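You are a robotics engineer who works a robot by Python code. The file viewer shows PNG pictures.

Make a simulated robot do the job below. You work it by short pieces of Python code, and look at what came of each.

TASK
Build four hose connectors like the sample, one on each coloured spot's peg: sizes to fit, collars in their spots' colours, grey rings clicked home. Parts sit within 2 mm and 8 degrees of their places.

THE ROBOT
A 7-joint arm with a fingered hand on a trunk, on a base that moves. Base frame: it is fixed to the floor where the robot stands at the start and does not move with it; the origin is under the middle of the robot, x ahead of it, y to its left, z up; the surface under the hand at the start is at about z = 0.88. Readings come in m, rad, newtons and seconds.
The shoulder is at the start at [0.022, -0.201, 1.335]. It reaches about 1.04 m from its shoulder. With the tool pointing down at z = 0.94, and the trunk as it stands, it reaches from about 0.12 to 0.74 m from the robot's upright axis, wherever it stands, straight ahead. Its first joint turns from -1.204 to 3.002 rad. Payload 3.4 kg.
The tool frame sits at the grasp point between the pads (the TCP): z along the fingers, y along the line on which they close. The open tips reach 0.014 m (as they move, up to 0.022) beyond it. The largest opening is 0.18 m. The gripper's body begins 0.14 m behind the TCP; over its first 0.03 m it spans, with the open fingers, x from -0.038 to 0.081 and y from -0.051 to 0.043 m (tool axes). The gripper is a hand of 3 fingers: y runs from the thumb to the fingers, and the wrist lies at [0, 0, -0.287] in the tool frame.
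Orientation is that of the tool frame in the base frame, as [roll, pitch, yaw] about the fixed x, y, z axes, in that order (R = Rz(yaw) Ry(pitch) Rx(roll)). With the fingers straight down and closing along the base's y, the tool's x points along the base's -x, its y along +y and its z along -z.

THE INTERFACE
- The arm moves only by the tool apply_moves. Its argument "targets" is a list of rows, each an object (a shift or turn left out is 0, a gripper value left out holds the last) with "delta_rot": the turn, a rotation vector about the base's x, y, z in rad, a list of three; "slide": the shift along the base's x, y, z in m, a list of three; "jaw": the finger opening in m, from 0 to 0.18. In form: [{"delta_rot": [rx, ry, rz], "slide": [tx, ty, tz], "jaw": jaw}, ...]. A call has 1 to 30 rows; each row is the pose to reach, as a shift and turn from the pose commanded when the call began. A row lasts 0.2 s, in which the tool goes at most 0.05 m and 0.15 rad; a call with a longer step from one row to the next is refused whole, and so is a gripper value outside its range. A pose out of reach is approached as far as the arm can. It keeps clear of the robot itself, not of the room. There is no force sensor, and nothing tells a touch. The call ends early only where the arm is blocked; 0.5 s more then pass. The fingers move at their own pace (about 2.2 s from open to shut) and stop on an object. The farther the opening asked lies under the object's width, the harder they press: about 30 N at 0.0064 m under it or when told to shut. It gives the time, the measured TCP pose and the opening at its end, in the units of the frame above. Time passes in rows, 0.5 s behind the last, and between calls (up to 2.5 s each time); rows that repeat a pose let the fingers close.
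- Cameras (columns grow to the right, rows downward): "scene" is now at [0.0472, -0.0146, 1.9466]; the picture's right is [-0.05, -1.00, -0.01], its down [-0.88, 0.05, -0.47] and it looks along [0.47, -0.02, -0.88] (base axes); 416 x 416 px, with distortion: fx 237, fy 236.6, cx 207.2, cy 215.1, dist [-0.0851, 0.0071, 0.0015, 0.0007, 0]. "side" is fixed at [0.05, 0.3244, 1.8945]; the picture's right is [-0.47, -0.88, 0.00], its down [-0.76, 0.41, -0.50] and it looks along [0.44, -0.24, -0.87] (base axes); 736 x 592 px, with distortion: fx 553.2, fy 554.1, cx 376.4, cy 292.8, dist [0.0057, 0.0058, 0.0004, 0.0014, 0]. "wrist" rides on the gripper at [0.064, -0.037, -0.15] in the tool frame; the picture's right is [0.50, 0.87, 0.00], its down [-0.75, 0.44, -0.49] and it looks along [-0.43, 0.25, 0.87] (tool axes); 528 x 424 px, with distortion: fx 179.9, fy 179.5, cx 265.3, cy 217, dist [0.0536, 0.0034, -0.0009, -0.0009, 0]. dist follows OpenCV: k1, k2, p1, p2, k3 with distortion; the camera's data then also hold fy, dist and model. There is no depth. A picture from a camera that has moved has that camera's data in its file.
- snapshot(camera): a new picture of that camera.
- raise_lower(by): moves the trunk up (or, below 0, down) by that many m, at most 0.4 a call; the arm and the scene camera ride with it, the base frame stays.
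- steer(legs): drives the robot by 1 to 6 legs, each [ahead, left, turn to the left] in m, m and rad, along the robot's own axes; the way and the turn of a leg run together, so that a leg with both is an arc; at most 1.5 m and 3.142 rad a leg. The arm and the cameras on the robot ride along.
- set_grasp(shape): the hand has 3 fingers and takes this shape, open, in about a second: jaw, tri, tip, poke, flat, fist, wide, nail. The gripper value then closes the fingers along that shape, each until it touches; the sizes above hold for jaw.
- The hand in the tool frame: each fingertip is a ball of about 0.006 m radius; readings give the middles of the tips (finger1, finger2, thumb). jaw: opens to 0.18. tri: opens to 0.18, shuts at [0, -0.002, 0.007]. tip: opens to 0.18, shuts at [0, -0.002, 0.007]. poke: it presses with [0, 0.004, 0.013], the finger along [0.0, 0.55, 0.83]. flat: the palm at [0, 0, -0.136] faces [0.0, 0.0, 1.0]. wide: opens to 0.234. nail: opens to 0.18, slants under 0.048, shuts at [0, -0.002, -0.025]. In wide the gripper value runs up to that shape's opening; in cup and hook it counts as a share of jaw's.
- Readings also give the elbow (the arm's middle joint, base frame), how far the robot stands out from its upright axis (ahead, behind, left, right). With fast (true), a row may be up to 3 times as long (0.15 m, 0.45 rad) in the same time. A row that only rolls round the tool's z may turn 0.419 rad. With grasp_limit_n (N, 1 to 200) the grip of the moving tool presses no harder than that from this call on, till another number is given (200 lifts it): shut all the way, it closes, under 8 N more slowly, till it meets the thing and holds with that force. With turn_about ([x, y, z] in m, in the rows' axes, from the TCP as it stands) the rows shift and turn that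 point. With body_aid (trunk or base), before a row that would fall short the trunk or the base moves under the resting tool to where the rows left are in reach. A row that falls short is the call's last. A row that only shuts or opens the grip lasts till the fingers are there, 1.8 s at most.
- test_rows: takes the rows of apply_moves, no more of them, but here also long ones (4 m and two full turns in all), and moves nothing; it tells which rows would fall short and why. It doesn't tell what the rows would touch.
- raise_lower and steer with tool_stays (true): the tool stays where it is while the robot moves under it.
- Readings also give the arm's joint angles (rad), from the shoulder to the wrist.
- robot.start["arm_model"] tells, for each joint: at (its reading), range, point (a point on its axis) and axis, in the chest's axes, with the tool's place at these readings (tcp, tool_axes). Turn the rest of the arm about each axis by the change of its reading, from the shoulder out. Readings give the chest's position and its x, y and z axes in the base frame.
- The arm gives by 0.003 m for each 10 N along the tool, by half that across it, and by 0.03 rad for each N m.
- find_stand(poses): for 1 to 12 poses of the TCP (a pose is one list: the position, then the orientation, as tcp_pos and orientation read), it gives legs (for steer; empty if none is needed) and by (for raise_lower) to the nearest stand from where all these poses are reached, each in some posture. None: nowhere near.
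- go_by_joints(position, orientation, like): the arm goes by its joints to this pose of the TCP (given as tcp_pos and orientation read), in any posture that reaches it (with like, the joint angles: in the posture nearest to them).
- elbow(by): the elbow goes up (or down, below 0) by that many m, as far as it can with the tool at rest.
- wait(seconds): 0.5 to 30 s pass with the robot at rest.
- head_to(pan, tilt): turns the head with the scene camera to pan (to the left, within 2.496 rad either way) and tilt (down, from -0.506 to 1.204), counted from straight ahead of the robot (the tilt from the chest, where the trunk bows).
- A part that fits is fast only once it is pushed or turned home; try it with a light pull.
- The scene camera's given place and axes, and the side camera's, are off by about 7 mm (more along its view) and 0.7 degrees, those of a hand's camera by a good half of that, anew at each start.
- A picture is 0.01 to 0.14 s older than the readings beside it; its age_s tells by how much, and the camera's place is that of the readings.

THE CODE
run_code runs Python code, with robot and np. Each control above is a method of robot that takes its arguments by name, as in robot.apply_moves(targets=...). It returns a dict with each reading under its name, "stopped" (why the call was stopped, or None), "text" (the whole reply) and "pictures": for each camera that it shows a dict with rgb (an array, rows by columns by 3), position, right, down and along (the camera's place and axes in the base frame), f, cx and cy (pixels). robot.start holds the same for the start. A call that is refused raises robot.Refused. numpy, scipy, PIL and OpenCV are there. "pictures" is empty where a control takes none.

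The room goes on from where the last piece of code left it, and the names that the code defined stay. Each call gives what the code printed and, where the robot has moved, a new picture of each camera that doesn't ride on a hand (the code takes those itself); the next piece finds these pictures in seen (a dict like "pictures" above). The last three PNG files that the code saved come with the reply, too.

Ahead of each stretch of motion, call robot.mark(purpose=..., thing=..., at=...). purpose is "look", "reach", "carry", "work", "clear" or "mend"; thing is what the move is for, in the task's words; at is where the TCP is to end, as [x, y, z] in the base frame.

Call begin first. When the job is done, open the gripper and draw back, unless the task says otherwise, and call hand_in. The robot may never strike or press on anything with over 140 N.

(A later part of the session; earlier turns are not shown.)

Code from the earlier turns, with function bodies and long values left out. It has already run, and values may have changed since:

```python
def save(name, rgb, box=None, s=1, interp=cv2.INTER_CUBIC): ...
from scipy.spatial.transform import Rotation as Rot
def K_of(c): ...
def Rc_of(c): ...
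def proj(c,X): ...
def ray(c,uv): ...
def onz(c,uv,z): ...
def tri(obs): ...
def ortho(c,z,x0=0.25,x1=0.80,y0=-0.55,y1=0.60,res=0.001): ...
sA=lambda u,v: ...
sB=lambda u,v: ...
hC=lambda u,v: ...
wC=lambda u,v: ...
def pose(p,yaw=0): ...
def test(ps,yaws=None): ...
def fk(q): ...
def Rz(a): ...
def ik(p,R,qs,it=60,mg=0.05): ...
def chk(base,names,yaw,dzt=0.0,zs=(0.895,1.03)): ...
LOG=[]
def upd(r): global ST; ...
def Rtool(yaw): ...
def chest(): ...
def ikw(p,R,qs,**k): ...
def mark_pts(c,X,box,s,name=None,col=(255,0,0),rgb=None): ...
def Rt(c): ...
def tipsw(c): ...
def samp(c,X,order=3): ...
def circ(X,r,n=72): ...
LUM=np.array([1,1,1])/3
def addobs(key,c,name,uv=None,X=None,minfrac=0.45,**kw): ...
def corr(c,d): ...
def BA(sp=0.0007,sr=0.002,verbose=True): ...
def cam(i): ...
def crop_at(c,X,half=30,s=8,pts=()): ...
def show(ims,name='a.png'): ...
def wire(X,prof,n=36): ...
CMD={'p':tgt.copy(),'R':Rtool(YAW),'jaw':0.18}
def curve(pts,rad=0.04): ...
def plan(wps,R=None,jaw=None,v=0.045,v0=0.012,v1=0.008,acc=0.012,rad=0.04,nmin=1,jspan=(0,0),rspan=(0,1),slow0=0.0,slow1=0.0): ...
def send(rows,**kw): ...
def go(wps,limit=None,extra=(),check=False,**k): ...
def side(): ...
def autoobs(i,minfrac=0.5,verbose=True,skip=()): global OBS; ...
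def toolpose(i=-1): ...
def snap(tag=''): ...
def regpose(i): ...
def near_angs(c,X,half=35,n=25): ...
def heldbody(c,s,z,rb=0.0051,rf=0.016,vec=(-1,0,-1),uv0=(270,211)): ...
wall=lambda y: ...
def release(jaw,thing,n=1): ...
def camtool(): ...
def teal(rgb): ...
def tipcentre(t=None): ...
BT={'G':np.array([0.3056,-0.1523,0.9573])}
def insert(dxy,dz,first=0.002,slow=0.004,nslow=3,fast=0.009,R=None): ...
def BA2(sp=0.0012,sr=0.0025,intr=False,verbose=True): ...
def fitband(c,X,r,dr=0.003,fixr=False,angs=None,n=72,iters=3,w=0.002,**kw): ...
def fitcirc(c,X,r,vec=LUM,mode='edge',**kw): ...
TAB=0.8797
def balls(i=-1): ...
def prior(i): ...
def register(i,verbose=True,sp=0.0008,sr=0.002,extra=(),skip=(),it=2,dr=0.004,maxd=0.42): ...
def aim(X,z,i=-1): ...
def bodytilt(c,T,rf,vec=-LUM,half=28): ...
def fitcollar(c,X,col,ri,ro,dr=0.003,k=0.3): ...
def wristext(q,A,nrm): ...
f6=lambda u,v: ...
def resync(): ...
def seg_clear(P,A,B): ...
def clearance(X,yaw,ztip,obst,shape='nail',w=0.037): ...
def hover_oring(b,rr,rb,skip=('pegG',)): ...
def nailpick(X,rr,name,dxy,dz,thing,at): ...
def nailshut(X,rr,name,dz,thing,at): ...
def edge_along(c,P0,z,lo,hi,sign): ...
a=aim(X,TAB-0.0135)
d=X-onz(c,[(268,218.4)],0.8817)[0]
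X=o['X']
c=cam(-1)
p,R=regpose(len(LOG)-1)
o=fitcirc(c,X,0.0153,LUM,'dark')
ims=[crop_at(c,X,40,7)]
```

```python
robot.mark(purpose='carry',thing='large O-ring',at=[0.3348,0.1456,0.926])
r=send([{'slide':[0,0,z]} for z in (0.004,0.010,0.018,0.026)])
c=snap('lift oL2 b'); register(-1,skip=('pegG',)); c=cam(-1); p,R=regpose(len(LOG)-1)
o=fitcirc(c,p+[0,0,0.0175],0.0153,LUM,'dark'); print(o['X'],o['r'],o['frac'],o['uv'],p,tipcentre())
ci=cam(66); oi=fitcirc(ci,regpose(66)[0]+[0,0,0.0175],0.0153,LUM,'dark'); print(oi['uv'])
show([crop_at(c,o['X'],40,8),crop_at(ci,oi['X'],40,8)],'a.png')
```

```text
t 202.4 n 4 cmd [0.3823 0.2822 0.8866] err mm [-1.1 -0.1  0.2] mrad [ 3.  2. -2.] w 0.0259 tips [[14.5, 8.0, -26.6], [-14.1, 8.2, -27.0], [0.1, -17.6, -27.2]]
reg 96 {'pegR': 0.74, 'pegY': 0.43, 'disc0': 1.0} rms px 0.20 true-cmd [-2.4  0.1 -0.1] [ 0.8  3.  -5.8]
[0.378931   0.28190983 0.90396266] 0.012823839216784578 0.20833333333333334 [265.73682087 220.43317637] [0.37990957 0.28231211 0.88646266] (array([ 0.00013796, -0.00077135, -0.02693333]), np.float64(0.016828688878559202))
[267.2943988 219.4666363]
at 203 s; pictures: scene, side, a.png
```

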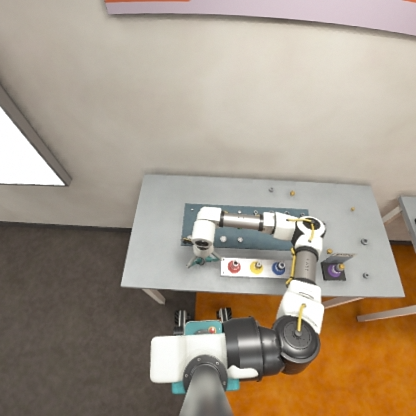

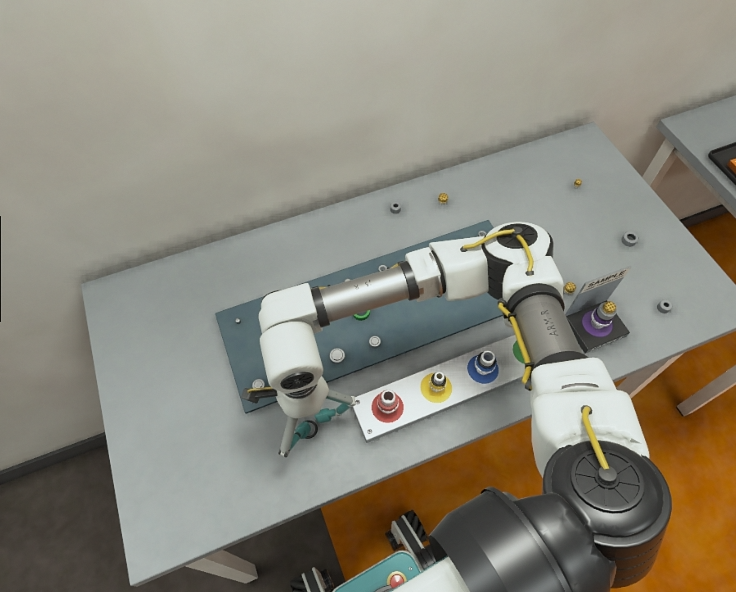

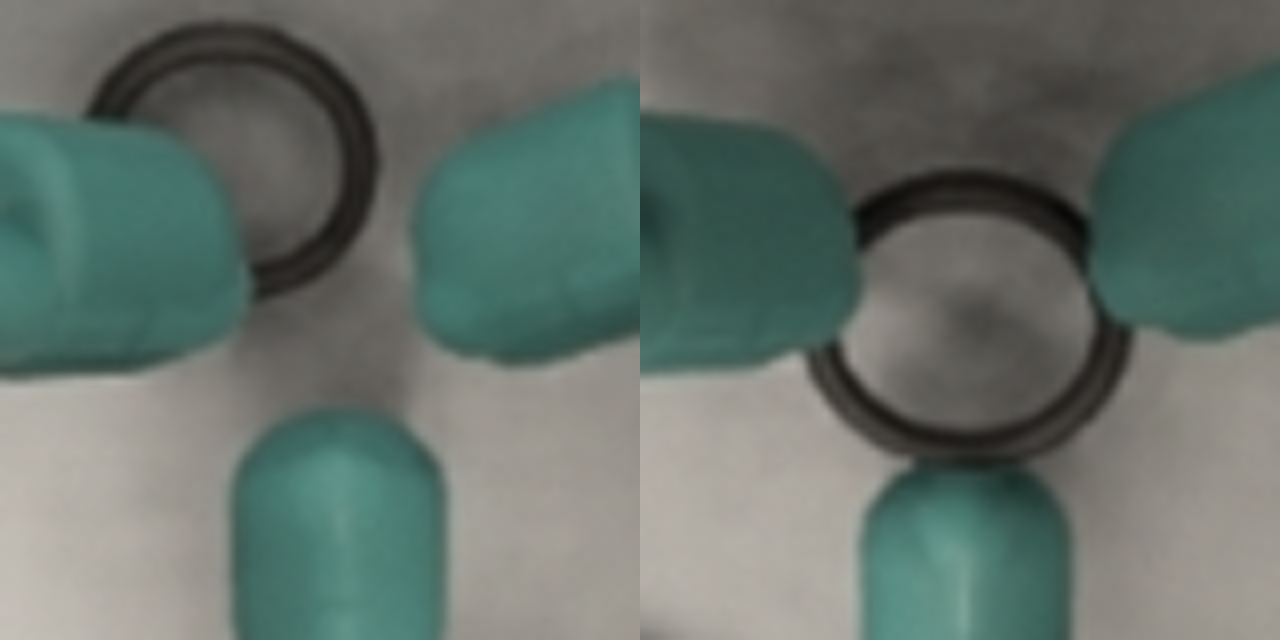

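```python
c=snap('after slip b'); register(-1,skip=('pegG',)); c=cam(-1); s=side(); p,R=regpose(len(LOG)-1)
o=fitcirc(c,onz(c,[(255,201)],0.8817)[0],0.0153,LUM,'dark',fixr=True); print(o['X'],o['r'],o['frac'],o['uv'],p,tipcentre())
c96=cam(96); o96=fitcirc(c96,o['X'],0.0153,LUM,'dark',fixr=True); print(o96['X'],o96['frac'])
o2=fitcirc(s,o['X'],0.0153,LUM,'dark',fixr=True); print(o2['X'],o2['frac'])
show([crop_at(c,o['X'],40,8,[circ(o['X'],0.0153,36)]),crop_at(s,o['X'],20,16,[circ(o['X'],0.0153,36)])],'a.png')
for i in (57,58,59,64,65,66,88,89,94,95):
    Ri=regpose(i)[1]; Rr=Rot.from_euler('xyz',LOG[i]['ori']).as_matrix()
    print(i,LOG[i]['tag'],'thumb-up slope mrad',round(-Ri[2,1]*1000,1),round(-Rr[2,1]*1000,1),'x slope',round(Ri[2,0]*1000,1),round(Rr[2,0]*1000,1),(LOG[i]['tips']*1000).round(1).tolist())
```

```text
reg 97 {'pegR': 0.75, 'pegY': 0.36, 'disc0': 1.0} rms px 0.20 true-cmd [-2.3  0.2 -0.1] [ 1.2  2.9 -5.5]
[0.37161092 0.29307418 0.8817    ] 0.0153 0.5138888888888888 [253.95660234 200.87373407] [0.38001443 0.28237222 0.88648262] (array([ 0.00013796, -0.00077135, -0.02693333]), np.float64(0.016828688878559202))
[0.37155236 0.29316861 0.8817    ] 0.6388888888888888
[0.37158608 0.29276725 0.8817    ] 0.4861111111111111
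57 on oS1 thumb-up slope mrad 2.7 5.6 x slope -0.5 2.0 [[22.6, 12.0, -25.0], [-20.6, 12.5, -24.6], [0.3, -23.8, -26.7]]
58 shut oS1 thumb-up slope mrad 3.1 5.6 x slope -0.2 2.0 [[16.0, 9.2, -25.2], [-16.9, 8.7, -24.2], [-0.1, -17.2, -24.9]]
59 lift oS1 thumb-up slope mrad 3.0 4.6 x slope -0.0 2.0 [[15.4, 7.7, -25.3], [-14.7, 8.2, -25.1], [0.5, -16.3, -25.5]]
64 on oL1 thumb-up slope mrad 5.0 5.6 x slope 1.9 2.0 [[24.8, 14.4, -24.9], [-25.3, 14.5, -25.1], [0.5, -27.7, -25.4]]
65 shut oL1 thumb-up slope mrad 8.0 9.6 x slope 1.8 3.0 [[18.6, 11.5, -24.2], [-18.9, 9.7, -23.9], [0.3, -20.5, -24.9]]
66 lift oL1 thumb-up slope mrad 2.2 2.6 x slope 3.0 3.0 [[18.3, 10.2, -25.9], [-17.6, 9.7, -25.9], [0.5, -19.3, -25.9]]
88 on oL2 thumb-up slope mrad 3.4 6.6 x slope 2.3 1.0 [[24.3, 13.9, -24.9], [-23.9, 14.0, -24.8], [0.7, -28.1, -24.1]]
89 shut oL2 thumb-up slope mrad 5.0 6.6 x slope 0.4 1.0 [[18.9, 11.0, -24.1], [-18.5, 10.8, -24.9], [-0.8, -19.3, -25.1]]
94 on oL2 b thumb-up slope mrad 2.7 4.6 x slope -0.2 2.0 [[24.2, 14.0, -24.3], [-25.8, 13.8, -24.7], [-0.1, -28.3, -24.6]]
95 shut oL2 b thumb-up slope mrad 4.5 4.6 x slope -0.5 2.0 [[19.5, 10.7, -23.9], [-19.6, 10.7, -24.1], [0.0, -20.2, -23.8]]
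at 203 s; pictures: a.png
```

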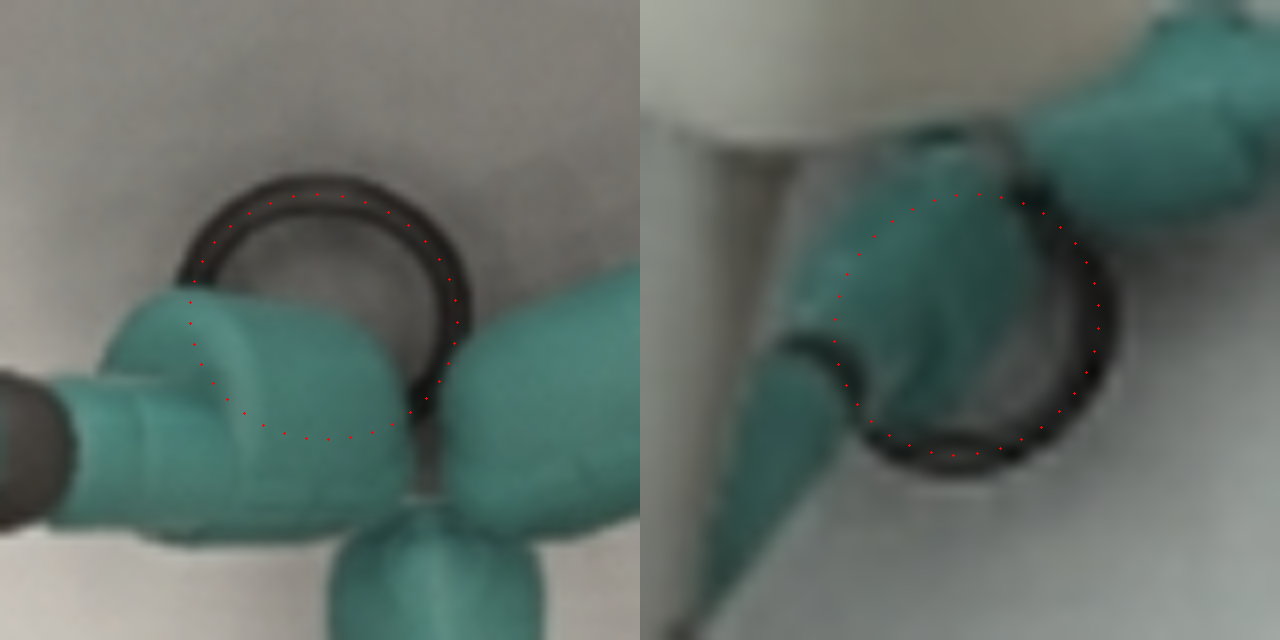

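```python
X=np.array([0.37158,0.29305,0.8817])
u=np.array([np.cos(np.radians(130)),np.sin(np.radians(130)),0])
Rn=Rot.from_rotvec(0.011*np.cross([0,0,1.],u)).as_matrix()@Rtool(np.radians(220))
a=np.r_[X[:2]+np.array([0.0013,-0.0002])-0.0006*u[:2],TAB-0.0135]; print(a)
robot.mark(purpose='mend',thing='large O-ring',at=[float(a[0]),float(a[1]),0.861])
go([np.r_[a[:2],0.882],a],R=Rn,jaw=0.044,v=0.007,v0=0.005,v1=0.004,rad=0.006,limit=30)
c=snap('near oL2 c'); register(-1,skip=('pegG',)); c=cam(-1); p,R=regpose(len(LOG)-1)
o=fitcirc(c,X,0.0153,LUM,'dark'); print(o['X'],o['r'],o['frac'],o['uv'],p,tipcentre(),'thumb up',-R[2,1])
show([crop_at(c,X,40,10,balls())],'a.png')
```

```text
[0.37326567 0.29239037 0.8662    ]
t 204.6 n 5 cmd [0.3733 0.2924 0.8662] err mm [-0.2 -1.3 -0.4] mrad [ 2.  3. -3.] w 0.0426 tips [[23.8, 13.9, -24.0], [-24.1, 14.3, -25.2], [0.1, -27.9, -23.6]]
reg 98 {'pegR': 0.62, 'pegY': 0.36} rms px 0.21 true-cmd [-1.8  0.4  0.3] [-0.2  3.3 -5.3]
[0.37179158 0.29390005 0.8817    ] 0.015214344472001906 1.0 [266.77526089 217.24743351] [0.3714508  0.29282822 0.8665273 ] (array([-2.68349655e-04, -7.23711289e-05, -2.42666667e-02]), np.float64(0.027830066655613474)) thumb up -0.009061238870045136
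at 205 s; pictures: scene, side, a.png
```

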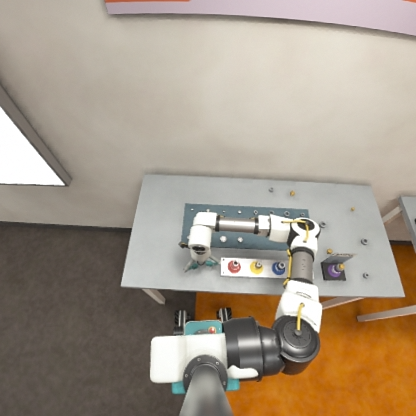

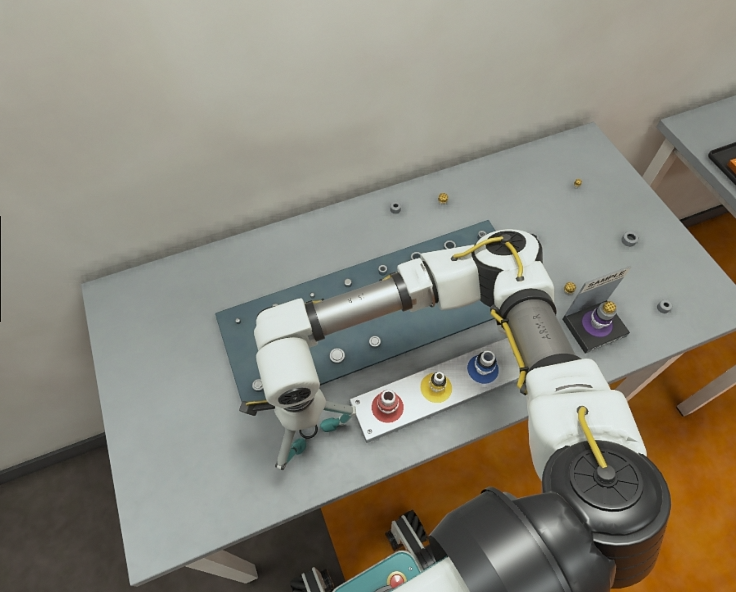

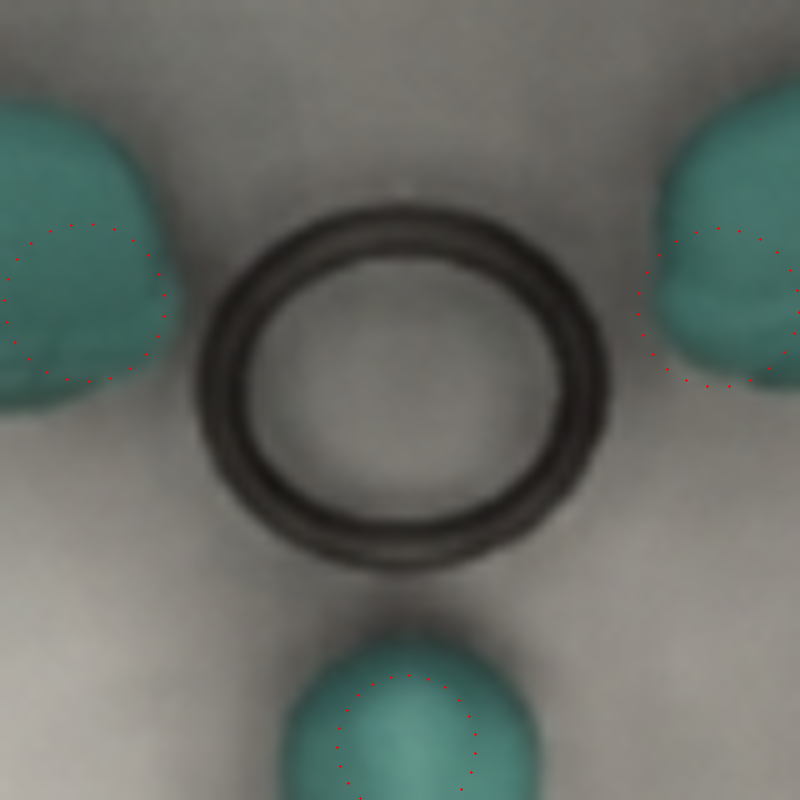

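```python
X=o['X']; d=X-onz(c,[(267.1,217.8)],0.8817)[0]; print(d)
send([{'slide':[float(d[0]),float(d[1]),-0.003]},{'slide':[float(d[0]),float(d[1]),-0.0056]}])
c=snap('on oL2 c'); register(-1,skip=('pegG',)); c=cam(-1); p,R=regpose(len(LOG)-1)
o=fitcirc(c,X,0.0153,LUM,'dark'); print(o['X'],o['r'],o['frac'],o['uv'],p,tipcentre(),'thumb up',-R[2,1])
ims=[crop_at(c,X,40,8)]
if np.linalg.norm(o['uv']-[267.3,220.0])<1.3:
    r=send([{'jaw':0.0}],grasp_limit_n=5)
    c=snap('shut oL2 c'); register(-1,skip=('pegG',)); c=cam(-1); p,R=regpose(len(LOG)-1)
    o=fitcirc(c,X,0.0153,LUM,'dark'); print(o['X'],o['r'],o['frac'],o['uv'],p,tipcentre(),'thumb up',-R[2,1])
    ims.append(crop_at(c,X,40,8))
show(ims,'a.png')
```

```text
[-6.95323129e-05  5.98015369e-04  0.00000000e+00]
t 205.3 n 2 cmd [0.3732 0.293  0.8606] err mm [0.1 0.4 2. ] mrad [ 5.  3. -4.] w 0.0432 tips [[23.8, 13.9, -24.0], [-24.1, 14.3, -25.2], [0.0, -27.0, -25.5]]
reg 99 {'pegR': 0.64, 'pegY': 0.38} rms px 0.24 true-cmd [-1.5  0.9  1.5] [ 3.5  2.8 -4.9]
[0.37194283 0.2934607  0.8817    ] 0.015199900045690948 0.9583333333333334 [267.40841281 221.38920686] [0.37166278 0.29393051 0.86209103] (array([-0.00026334,  0.00052793, -0.0249    ]), np.float64(0.02752919139327237)) thumb up -0.006489030094371147
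at 205 s; pictures: scene, side, a.png
```

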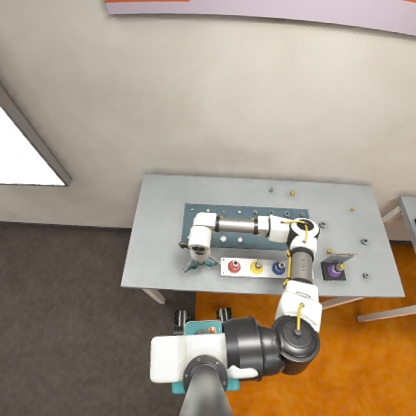

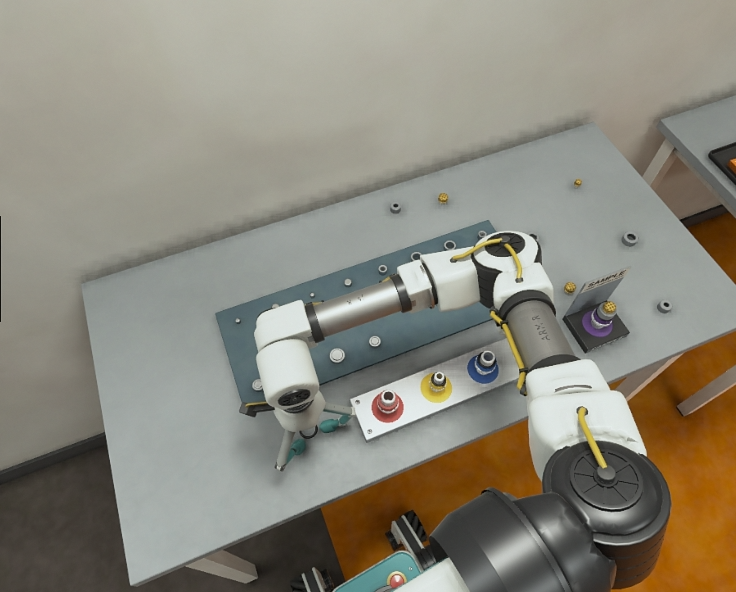

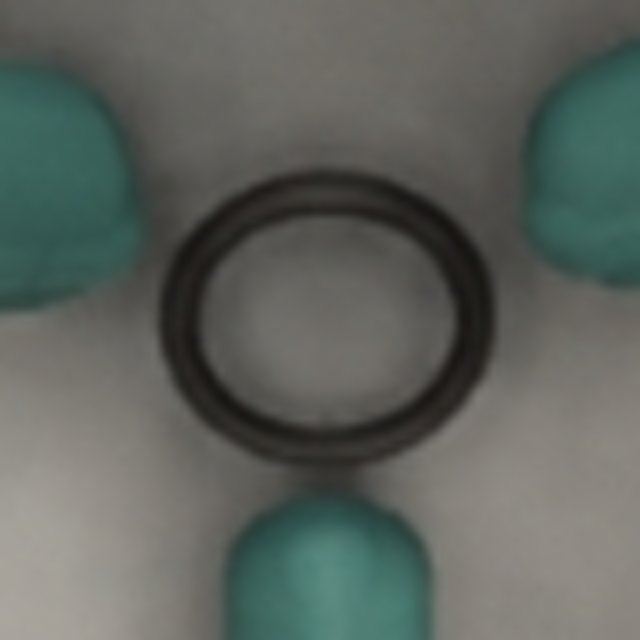

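```python
X=o['X']
def look(tag,Xg):
    c=snap(tag); register(-1,skip=('pegG',),verbose=False); c=cam(-1); p,R=regpose(len(LOG)-1)
    o=fitcirc(c,Xg if Xg is not None else p+[0,0,0.018],0.0153,LUM,'dark'); print(tag,o['X'].round(4),round(o['r'],4),round(o['frac'],2),o['uv'].round(1),p.round(4),(tipcentre()[0]*1000).round(1),round(tipcentre()[1]*1000,1),'thumb up',round(-R[2,1],4))
    return crop_at(c,onz(c,[(268,220)],0.88)[0],40,7)
r=send([{'jaw':0.0}],grasp_limit_n=5)
ims=[look('shut oL2 c',X)]
robot.mark(purpose='carry',thing='large O-ring',at=[0.3348,0.1456,0.926])
r=send([{'slide':[0,0,0.0005*k]} for k in range(1,10)])
ims.append(look('eased oL2 c',None))
show(ims,'a.png')
```

```text
t 206.2 n 1 cmd [0.3732 0.293  0.8606] err mm [-0.6  1.1  1.8] mrad [ 5.  3. -6.] w 0.0299 tips [[17.5, 10.7, -23.6], [-19.0, 10.7, -24.0], [-0.1, -22.0, -23.3]]
shut oL2 c [0.3723 0.2946 0.8817] 0.0151 0.81 [267.  220.2] [0.372  0.2941 0.8625] [ -0.7  -0.6 -23.6] 21.4 thumb up -0.006
t 208.4 n 9 cmd [0.3732 0.293  0.8651] err mm [ 0.7  0.7 -0.1] mrad [ 3.  0. -3.] w 0.0303 tips [[18.0, 9.7, -25.5], [-18.6, 10.1, -25.2], [0.4, -20.0, -27.1]]
eased oL2 c [0.3712 0.2953 0.8835] 0.0153 0.72 [265.6 219. ] [0.3718 0.294  0.8655] [ -0.4   0.5 -25.9] 20.6 thumb up -0.0087
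at 208 s; pictures: scene, side, a.png
```

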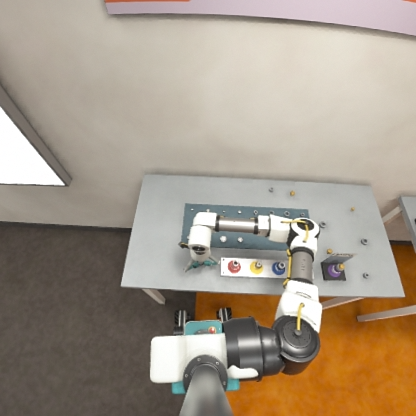

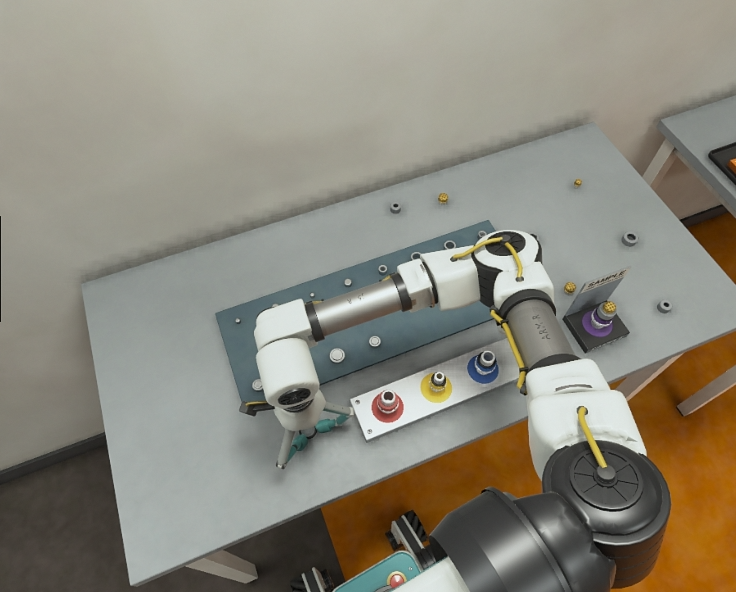

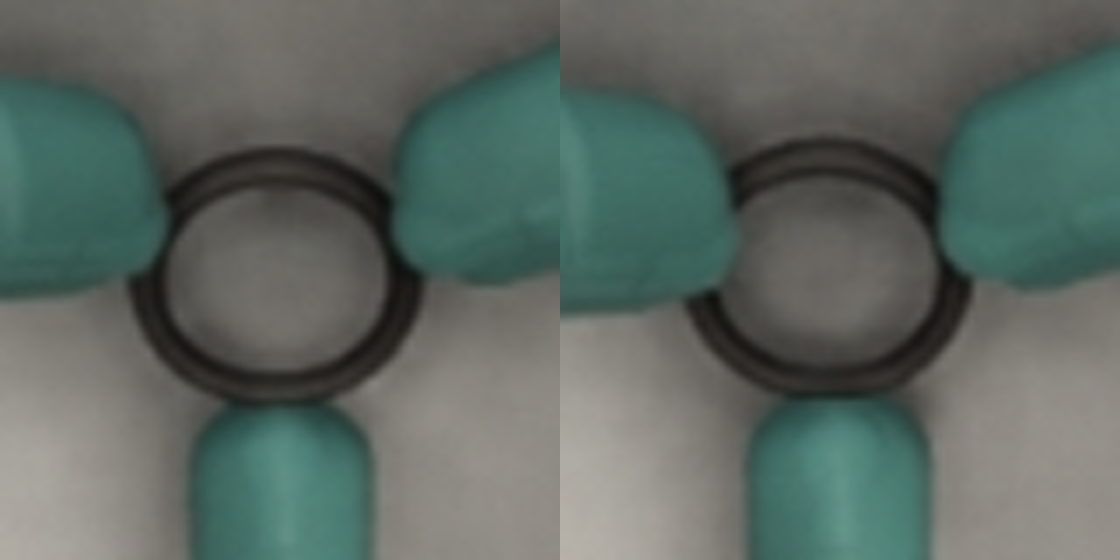

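```python
r=send([{'slide':[0,0,z]} for z in (0.0015,0.004,0.009,0.017)])
show([look('lift oL2 c',None),crop_at(cam(66),onz(cam(66),[(268,220)],0.88)[0],40,7)],'a.png')
```

```text
t 209.7 n 4 cmd [0.3732 0.293  0.8821] err mm [1.  0.4 0.8] mrad [ 4. -1. -3.] w 0.0303 tips [[18.0, 9.7, -25.5], [-18.6, 10.1, -25.2], [0.4, -20.0, -27.1]]
lift oL2 c [0.3722 0.2944 0.9006] 0.0153 0.75 [265.6 219. ] [0.3728 0.2931 0.8826] [ -0.4   0.5 -25.9] 20.6 thumb up -0.0102
at 210 s; pictures: scene, side, a.png
```

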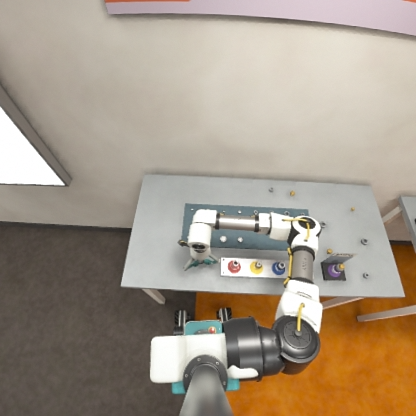

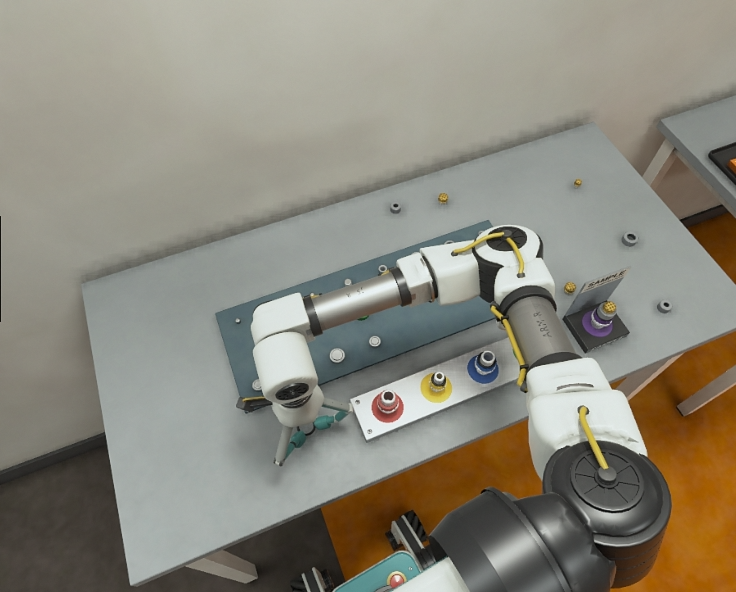

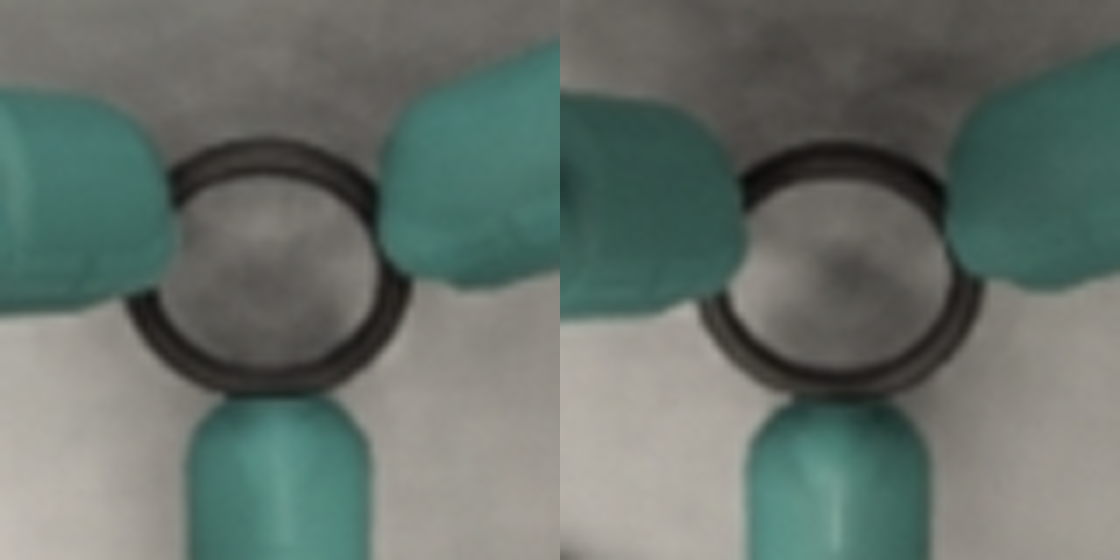

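```python
b=BT['R']; h=np.array([0.3362,0.1438,0.947])
go([np.r_[CMD['p'][:2],0.962],np.r_[h[:2],0.962],h],v=0.03,v0=0.01,v1=0.005,acc=0.008,rad=0.03,check=True)
O=hover_oring(b,0.0153,0.0087)
```

```text
t 212.2 n 10 cmd [0.3362 0.1438 0.947 ] err mm [-0.4 -0.8 -0.5] mrad [ 5.  1. -3.] w 0.0303 tips [[18.0, 9.7, -25.5], [-18.6, 10.1, -25.2], [0.4, -20.0, -27.1]]
reg 103 {'pegR': 0.54, 'pegY': 0.39, 'pegB': 0.68, 'disc2': 1.0} rms px 0.22 true-cmd [-1.3 -0.7 -0.5] [ 2.2  2.6 -5. ]
wrist [0.3342 0.1438 0.9635] 0.67 [265.7 219.1]
side [0.3346 0.145  0.9635] 0.32 tri [0.3343 0.145  0.9651] [array([-0.3, -0.3]), array([ 0.1, -0.2])] body [0.3348 0.1456 0.9575] tcp [0.3349 0.1431 0.9465] (array([-0.00040229,  0.00054025, -0.02593333]), np.float64(0.020555909945056735))
at 212 s; pictures: scene, side, b.png
```

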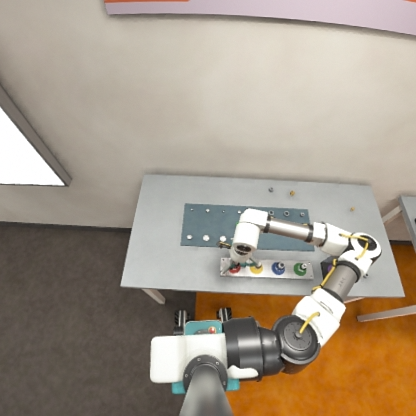

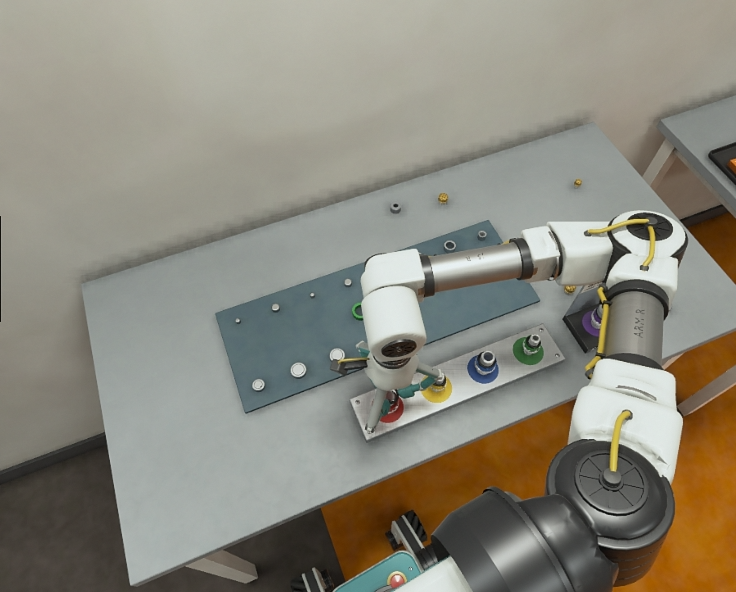

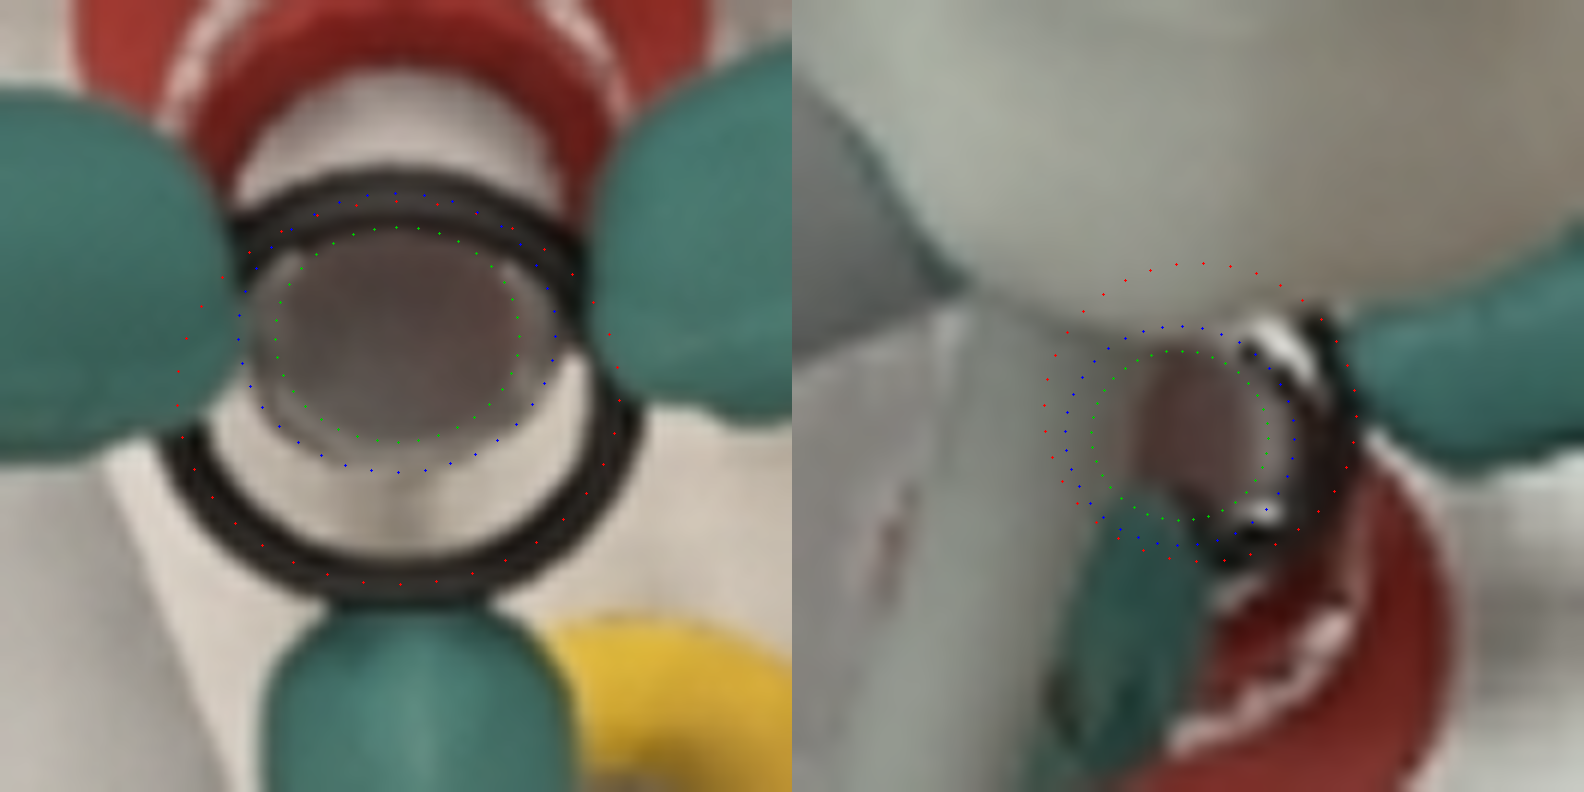

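```python
insert((0.0002,0.0004),0.021,first=0.002,slow=0.004)
c=snap('oL2 down'); register(-1,skip=('pegG',)); c=cam(-1); p,R=regpose(len(LOG)-1)
o=fitcirc(c,p+[0,0,0.0175],0.0153,LUM,'dark',fixr=True); print(o['X'],o['frac'],o['uv'],p,tipcentre())
show([crop_at(c,o['X'],40,8),crop_at(cam(68),regpose(68)[0]+[0,0,0.0175],40,8)],'a.png')
```

```text
t 214.0 n 6 cmd [0.3364 0.1442 0.926 ] err mm [-0.6  0.5  0.5] mrad [ 3.  0. -3.] w 0.03 tips [[18.0, 9.7, -25.5], [-18.6, 10.1, -25.2], [0.4, -20.0, -27.1]]
reg 104 {'pegR': 0.44, 'pegY': 0.42, 'pegB': 0.64, 'disc2': 1.0} rms px 0.21 true-cmd [-1.1 -0.2  0.3] [ 0.9  2.4 -6. ]
[0.33361859 0.14199981 0.94380947] 0.3055555555555556 [265.88592446 222.30747635] [0.33525059 0.14400463 0.92630947] (array([-0.00040229,  0.00054025, -0.02593333]), np.float64(0.020555909945056735))
at 214 s; pictures: scene, side, a.png
```

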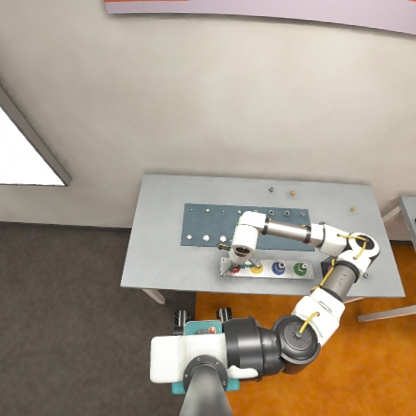

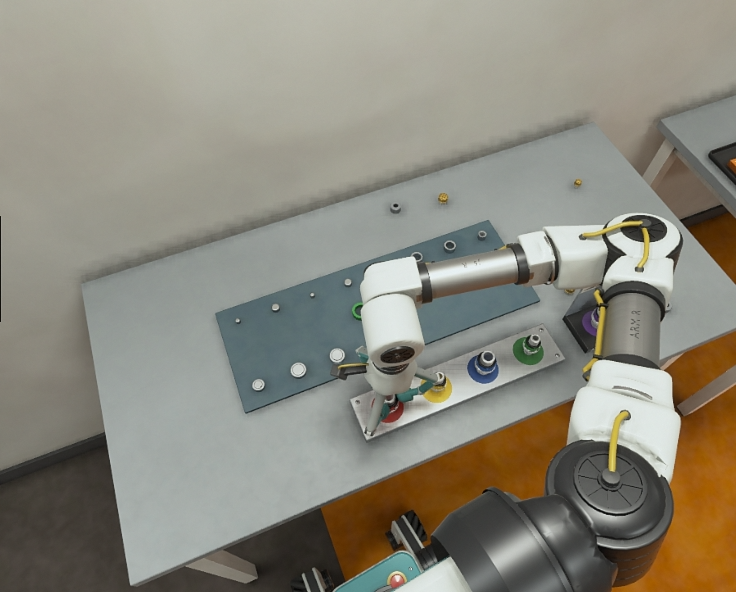

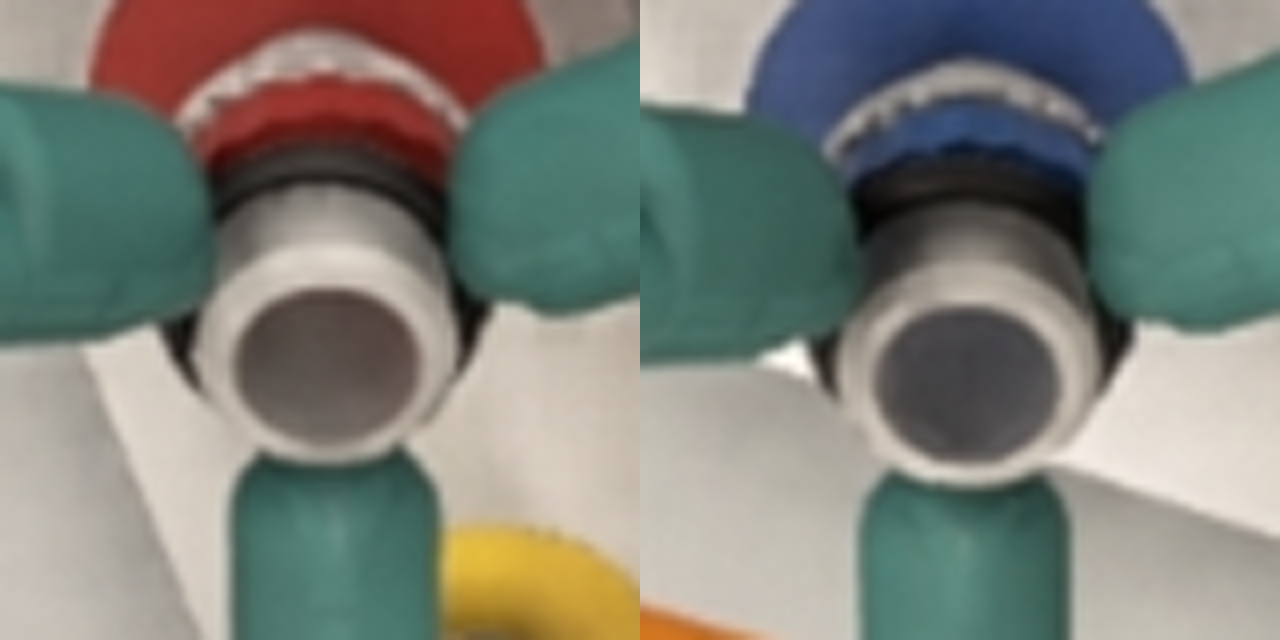

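```python
release(0.045,'large O-ring')
c=snap('oL2 released'); register(-1,skip=('pegG',)); c=cam(-1); s=side()
o=fitcirc(c,BT['R'],0.0087,LUM,dr=0.003); print('bore',o['X'].round(4),o['r'],o['frac'])
ww=[circ(np.r_[o['X'][:2],0.9418],0.0153,36)]
show([crop_at(c,np.r_[o['X'][:2],0.945],36,9,ww),crop_at(cam(69),np.r_[BT['B'][:2],0.945],36,9,[circ(np.r_[BT['B'][:2],0.9418],0.0153,36)])],'a.png')
save('b.png',c['rgb'],s=2)
save('c.png',s['rgb'],(340,150,720,400),4)
```

```text
t 215.2 n 1 cmd [0.3364 0.1442 0.926 ] err mm [-0.6  0.5  0.6] mrad [ 3.  0. -3.] w 0.0447 tips [[24.8, 14.2, -24.7], [-24.0, 13.7, -25.6], [-0.2, -27.2, -24.8]]
reg 105 {'pegR': 0.43, 'pegY': 0.43, 'pegB': 0.64, 'disc2': 1.0} rms px 0.20 true-cmd [-1.1 -0.2  0.4] [ 1.1  2.3 -6.1]
bore [0.335  0.1456 0.9575] 0.008859384765008364 1.0
at 215 s; pictures: scene, side, a.png, b.png, c.png
```

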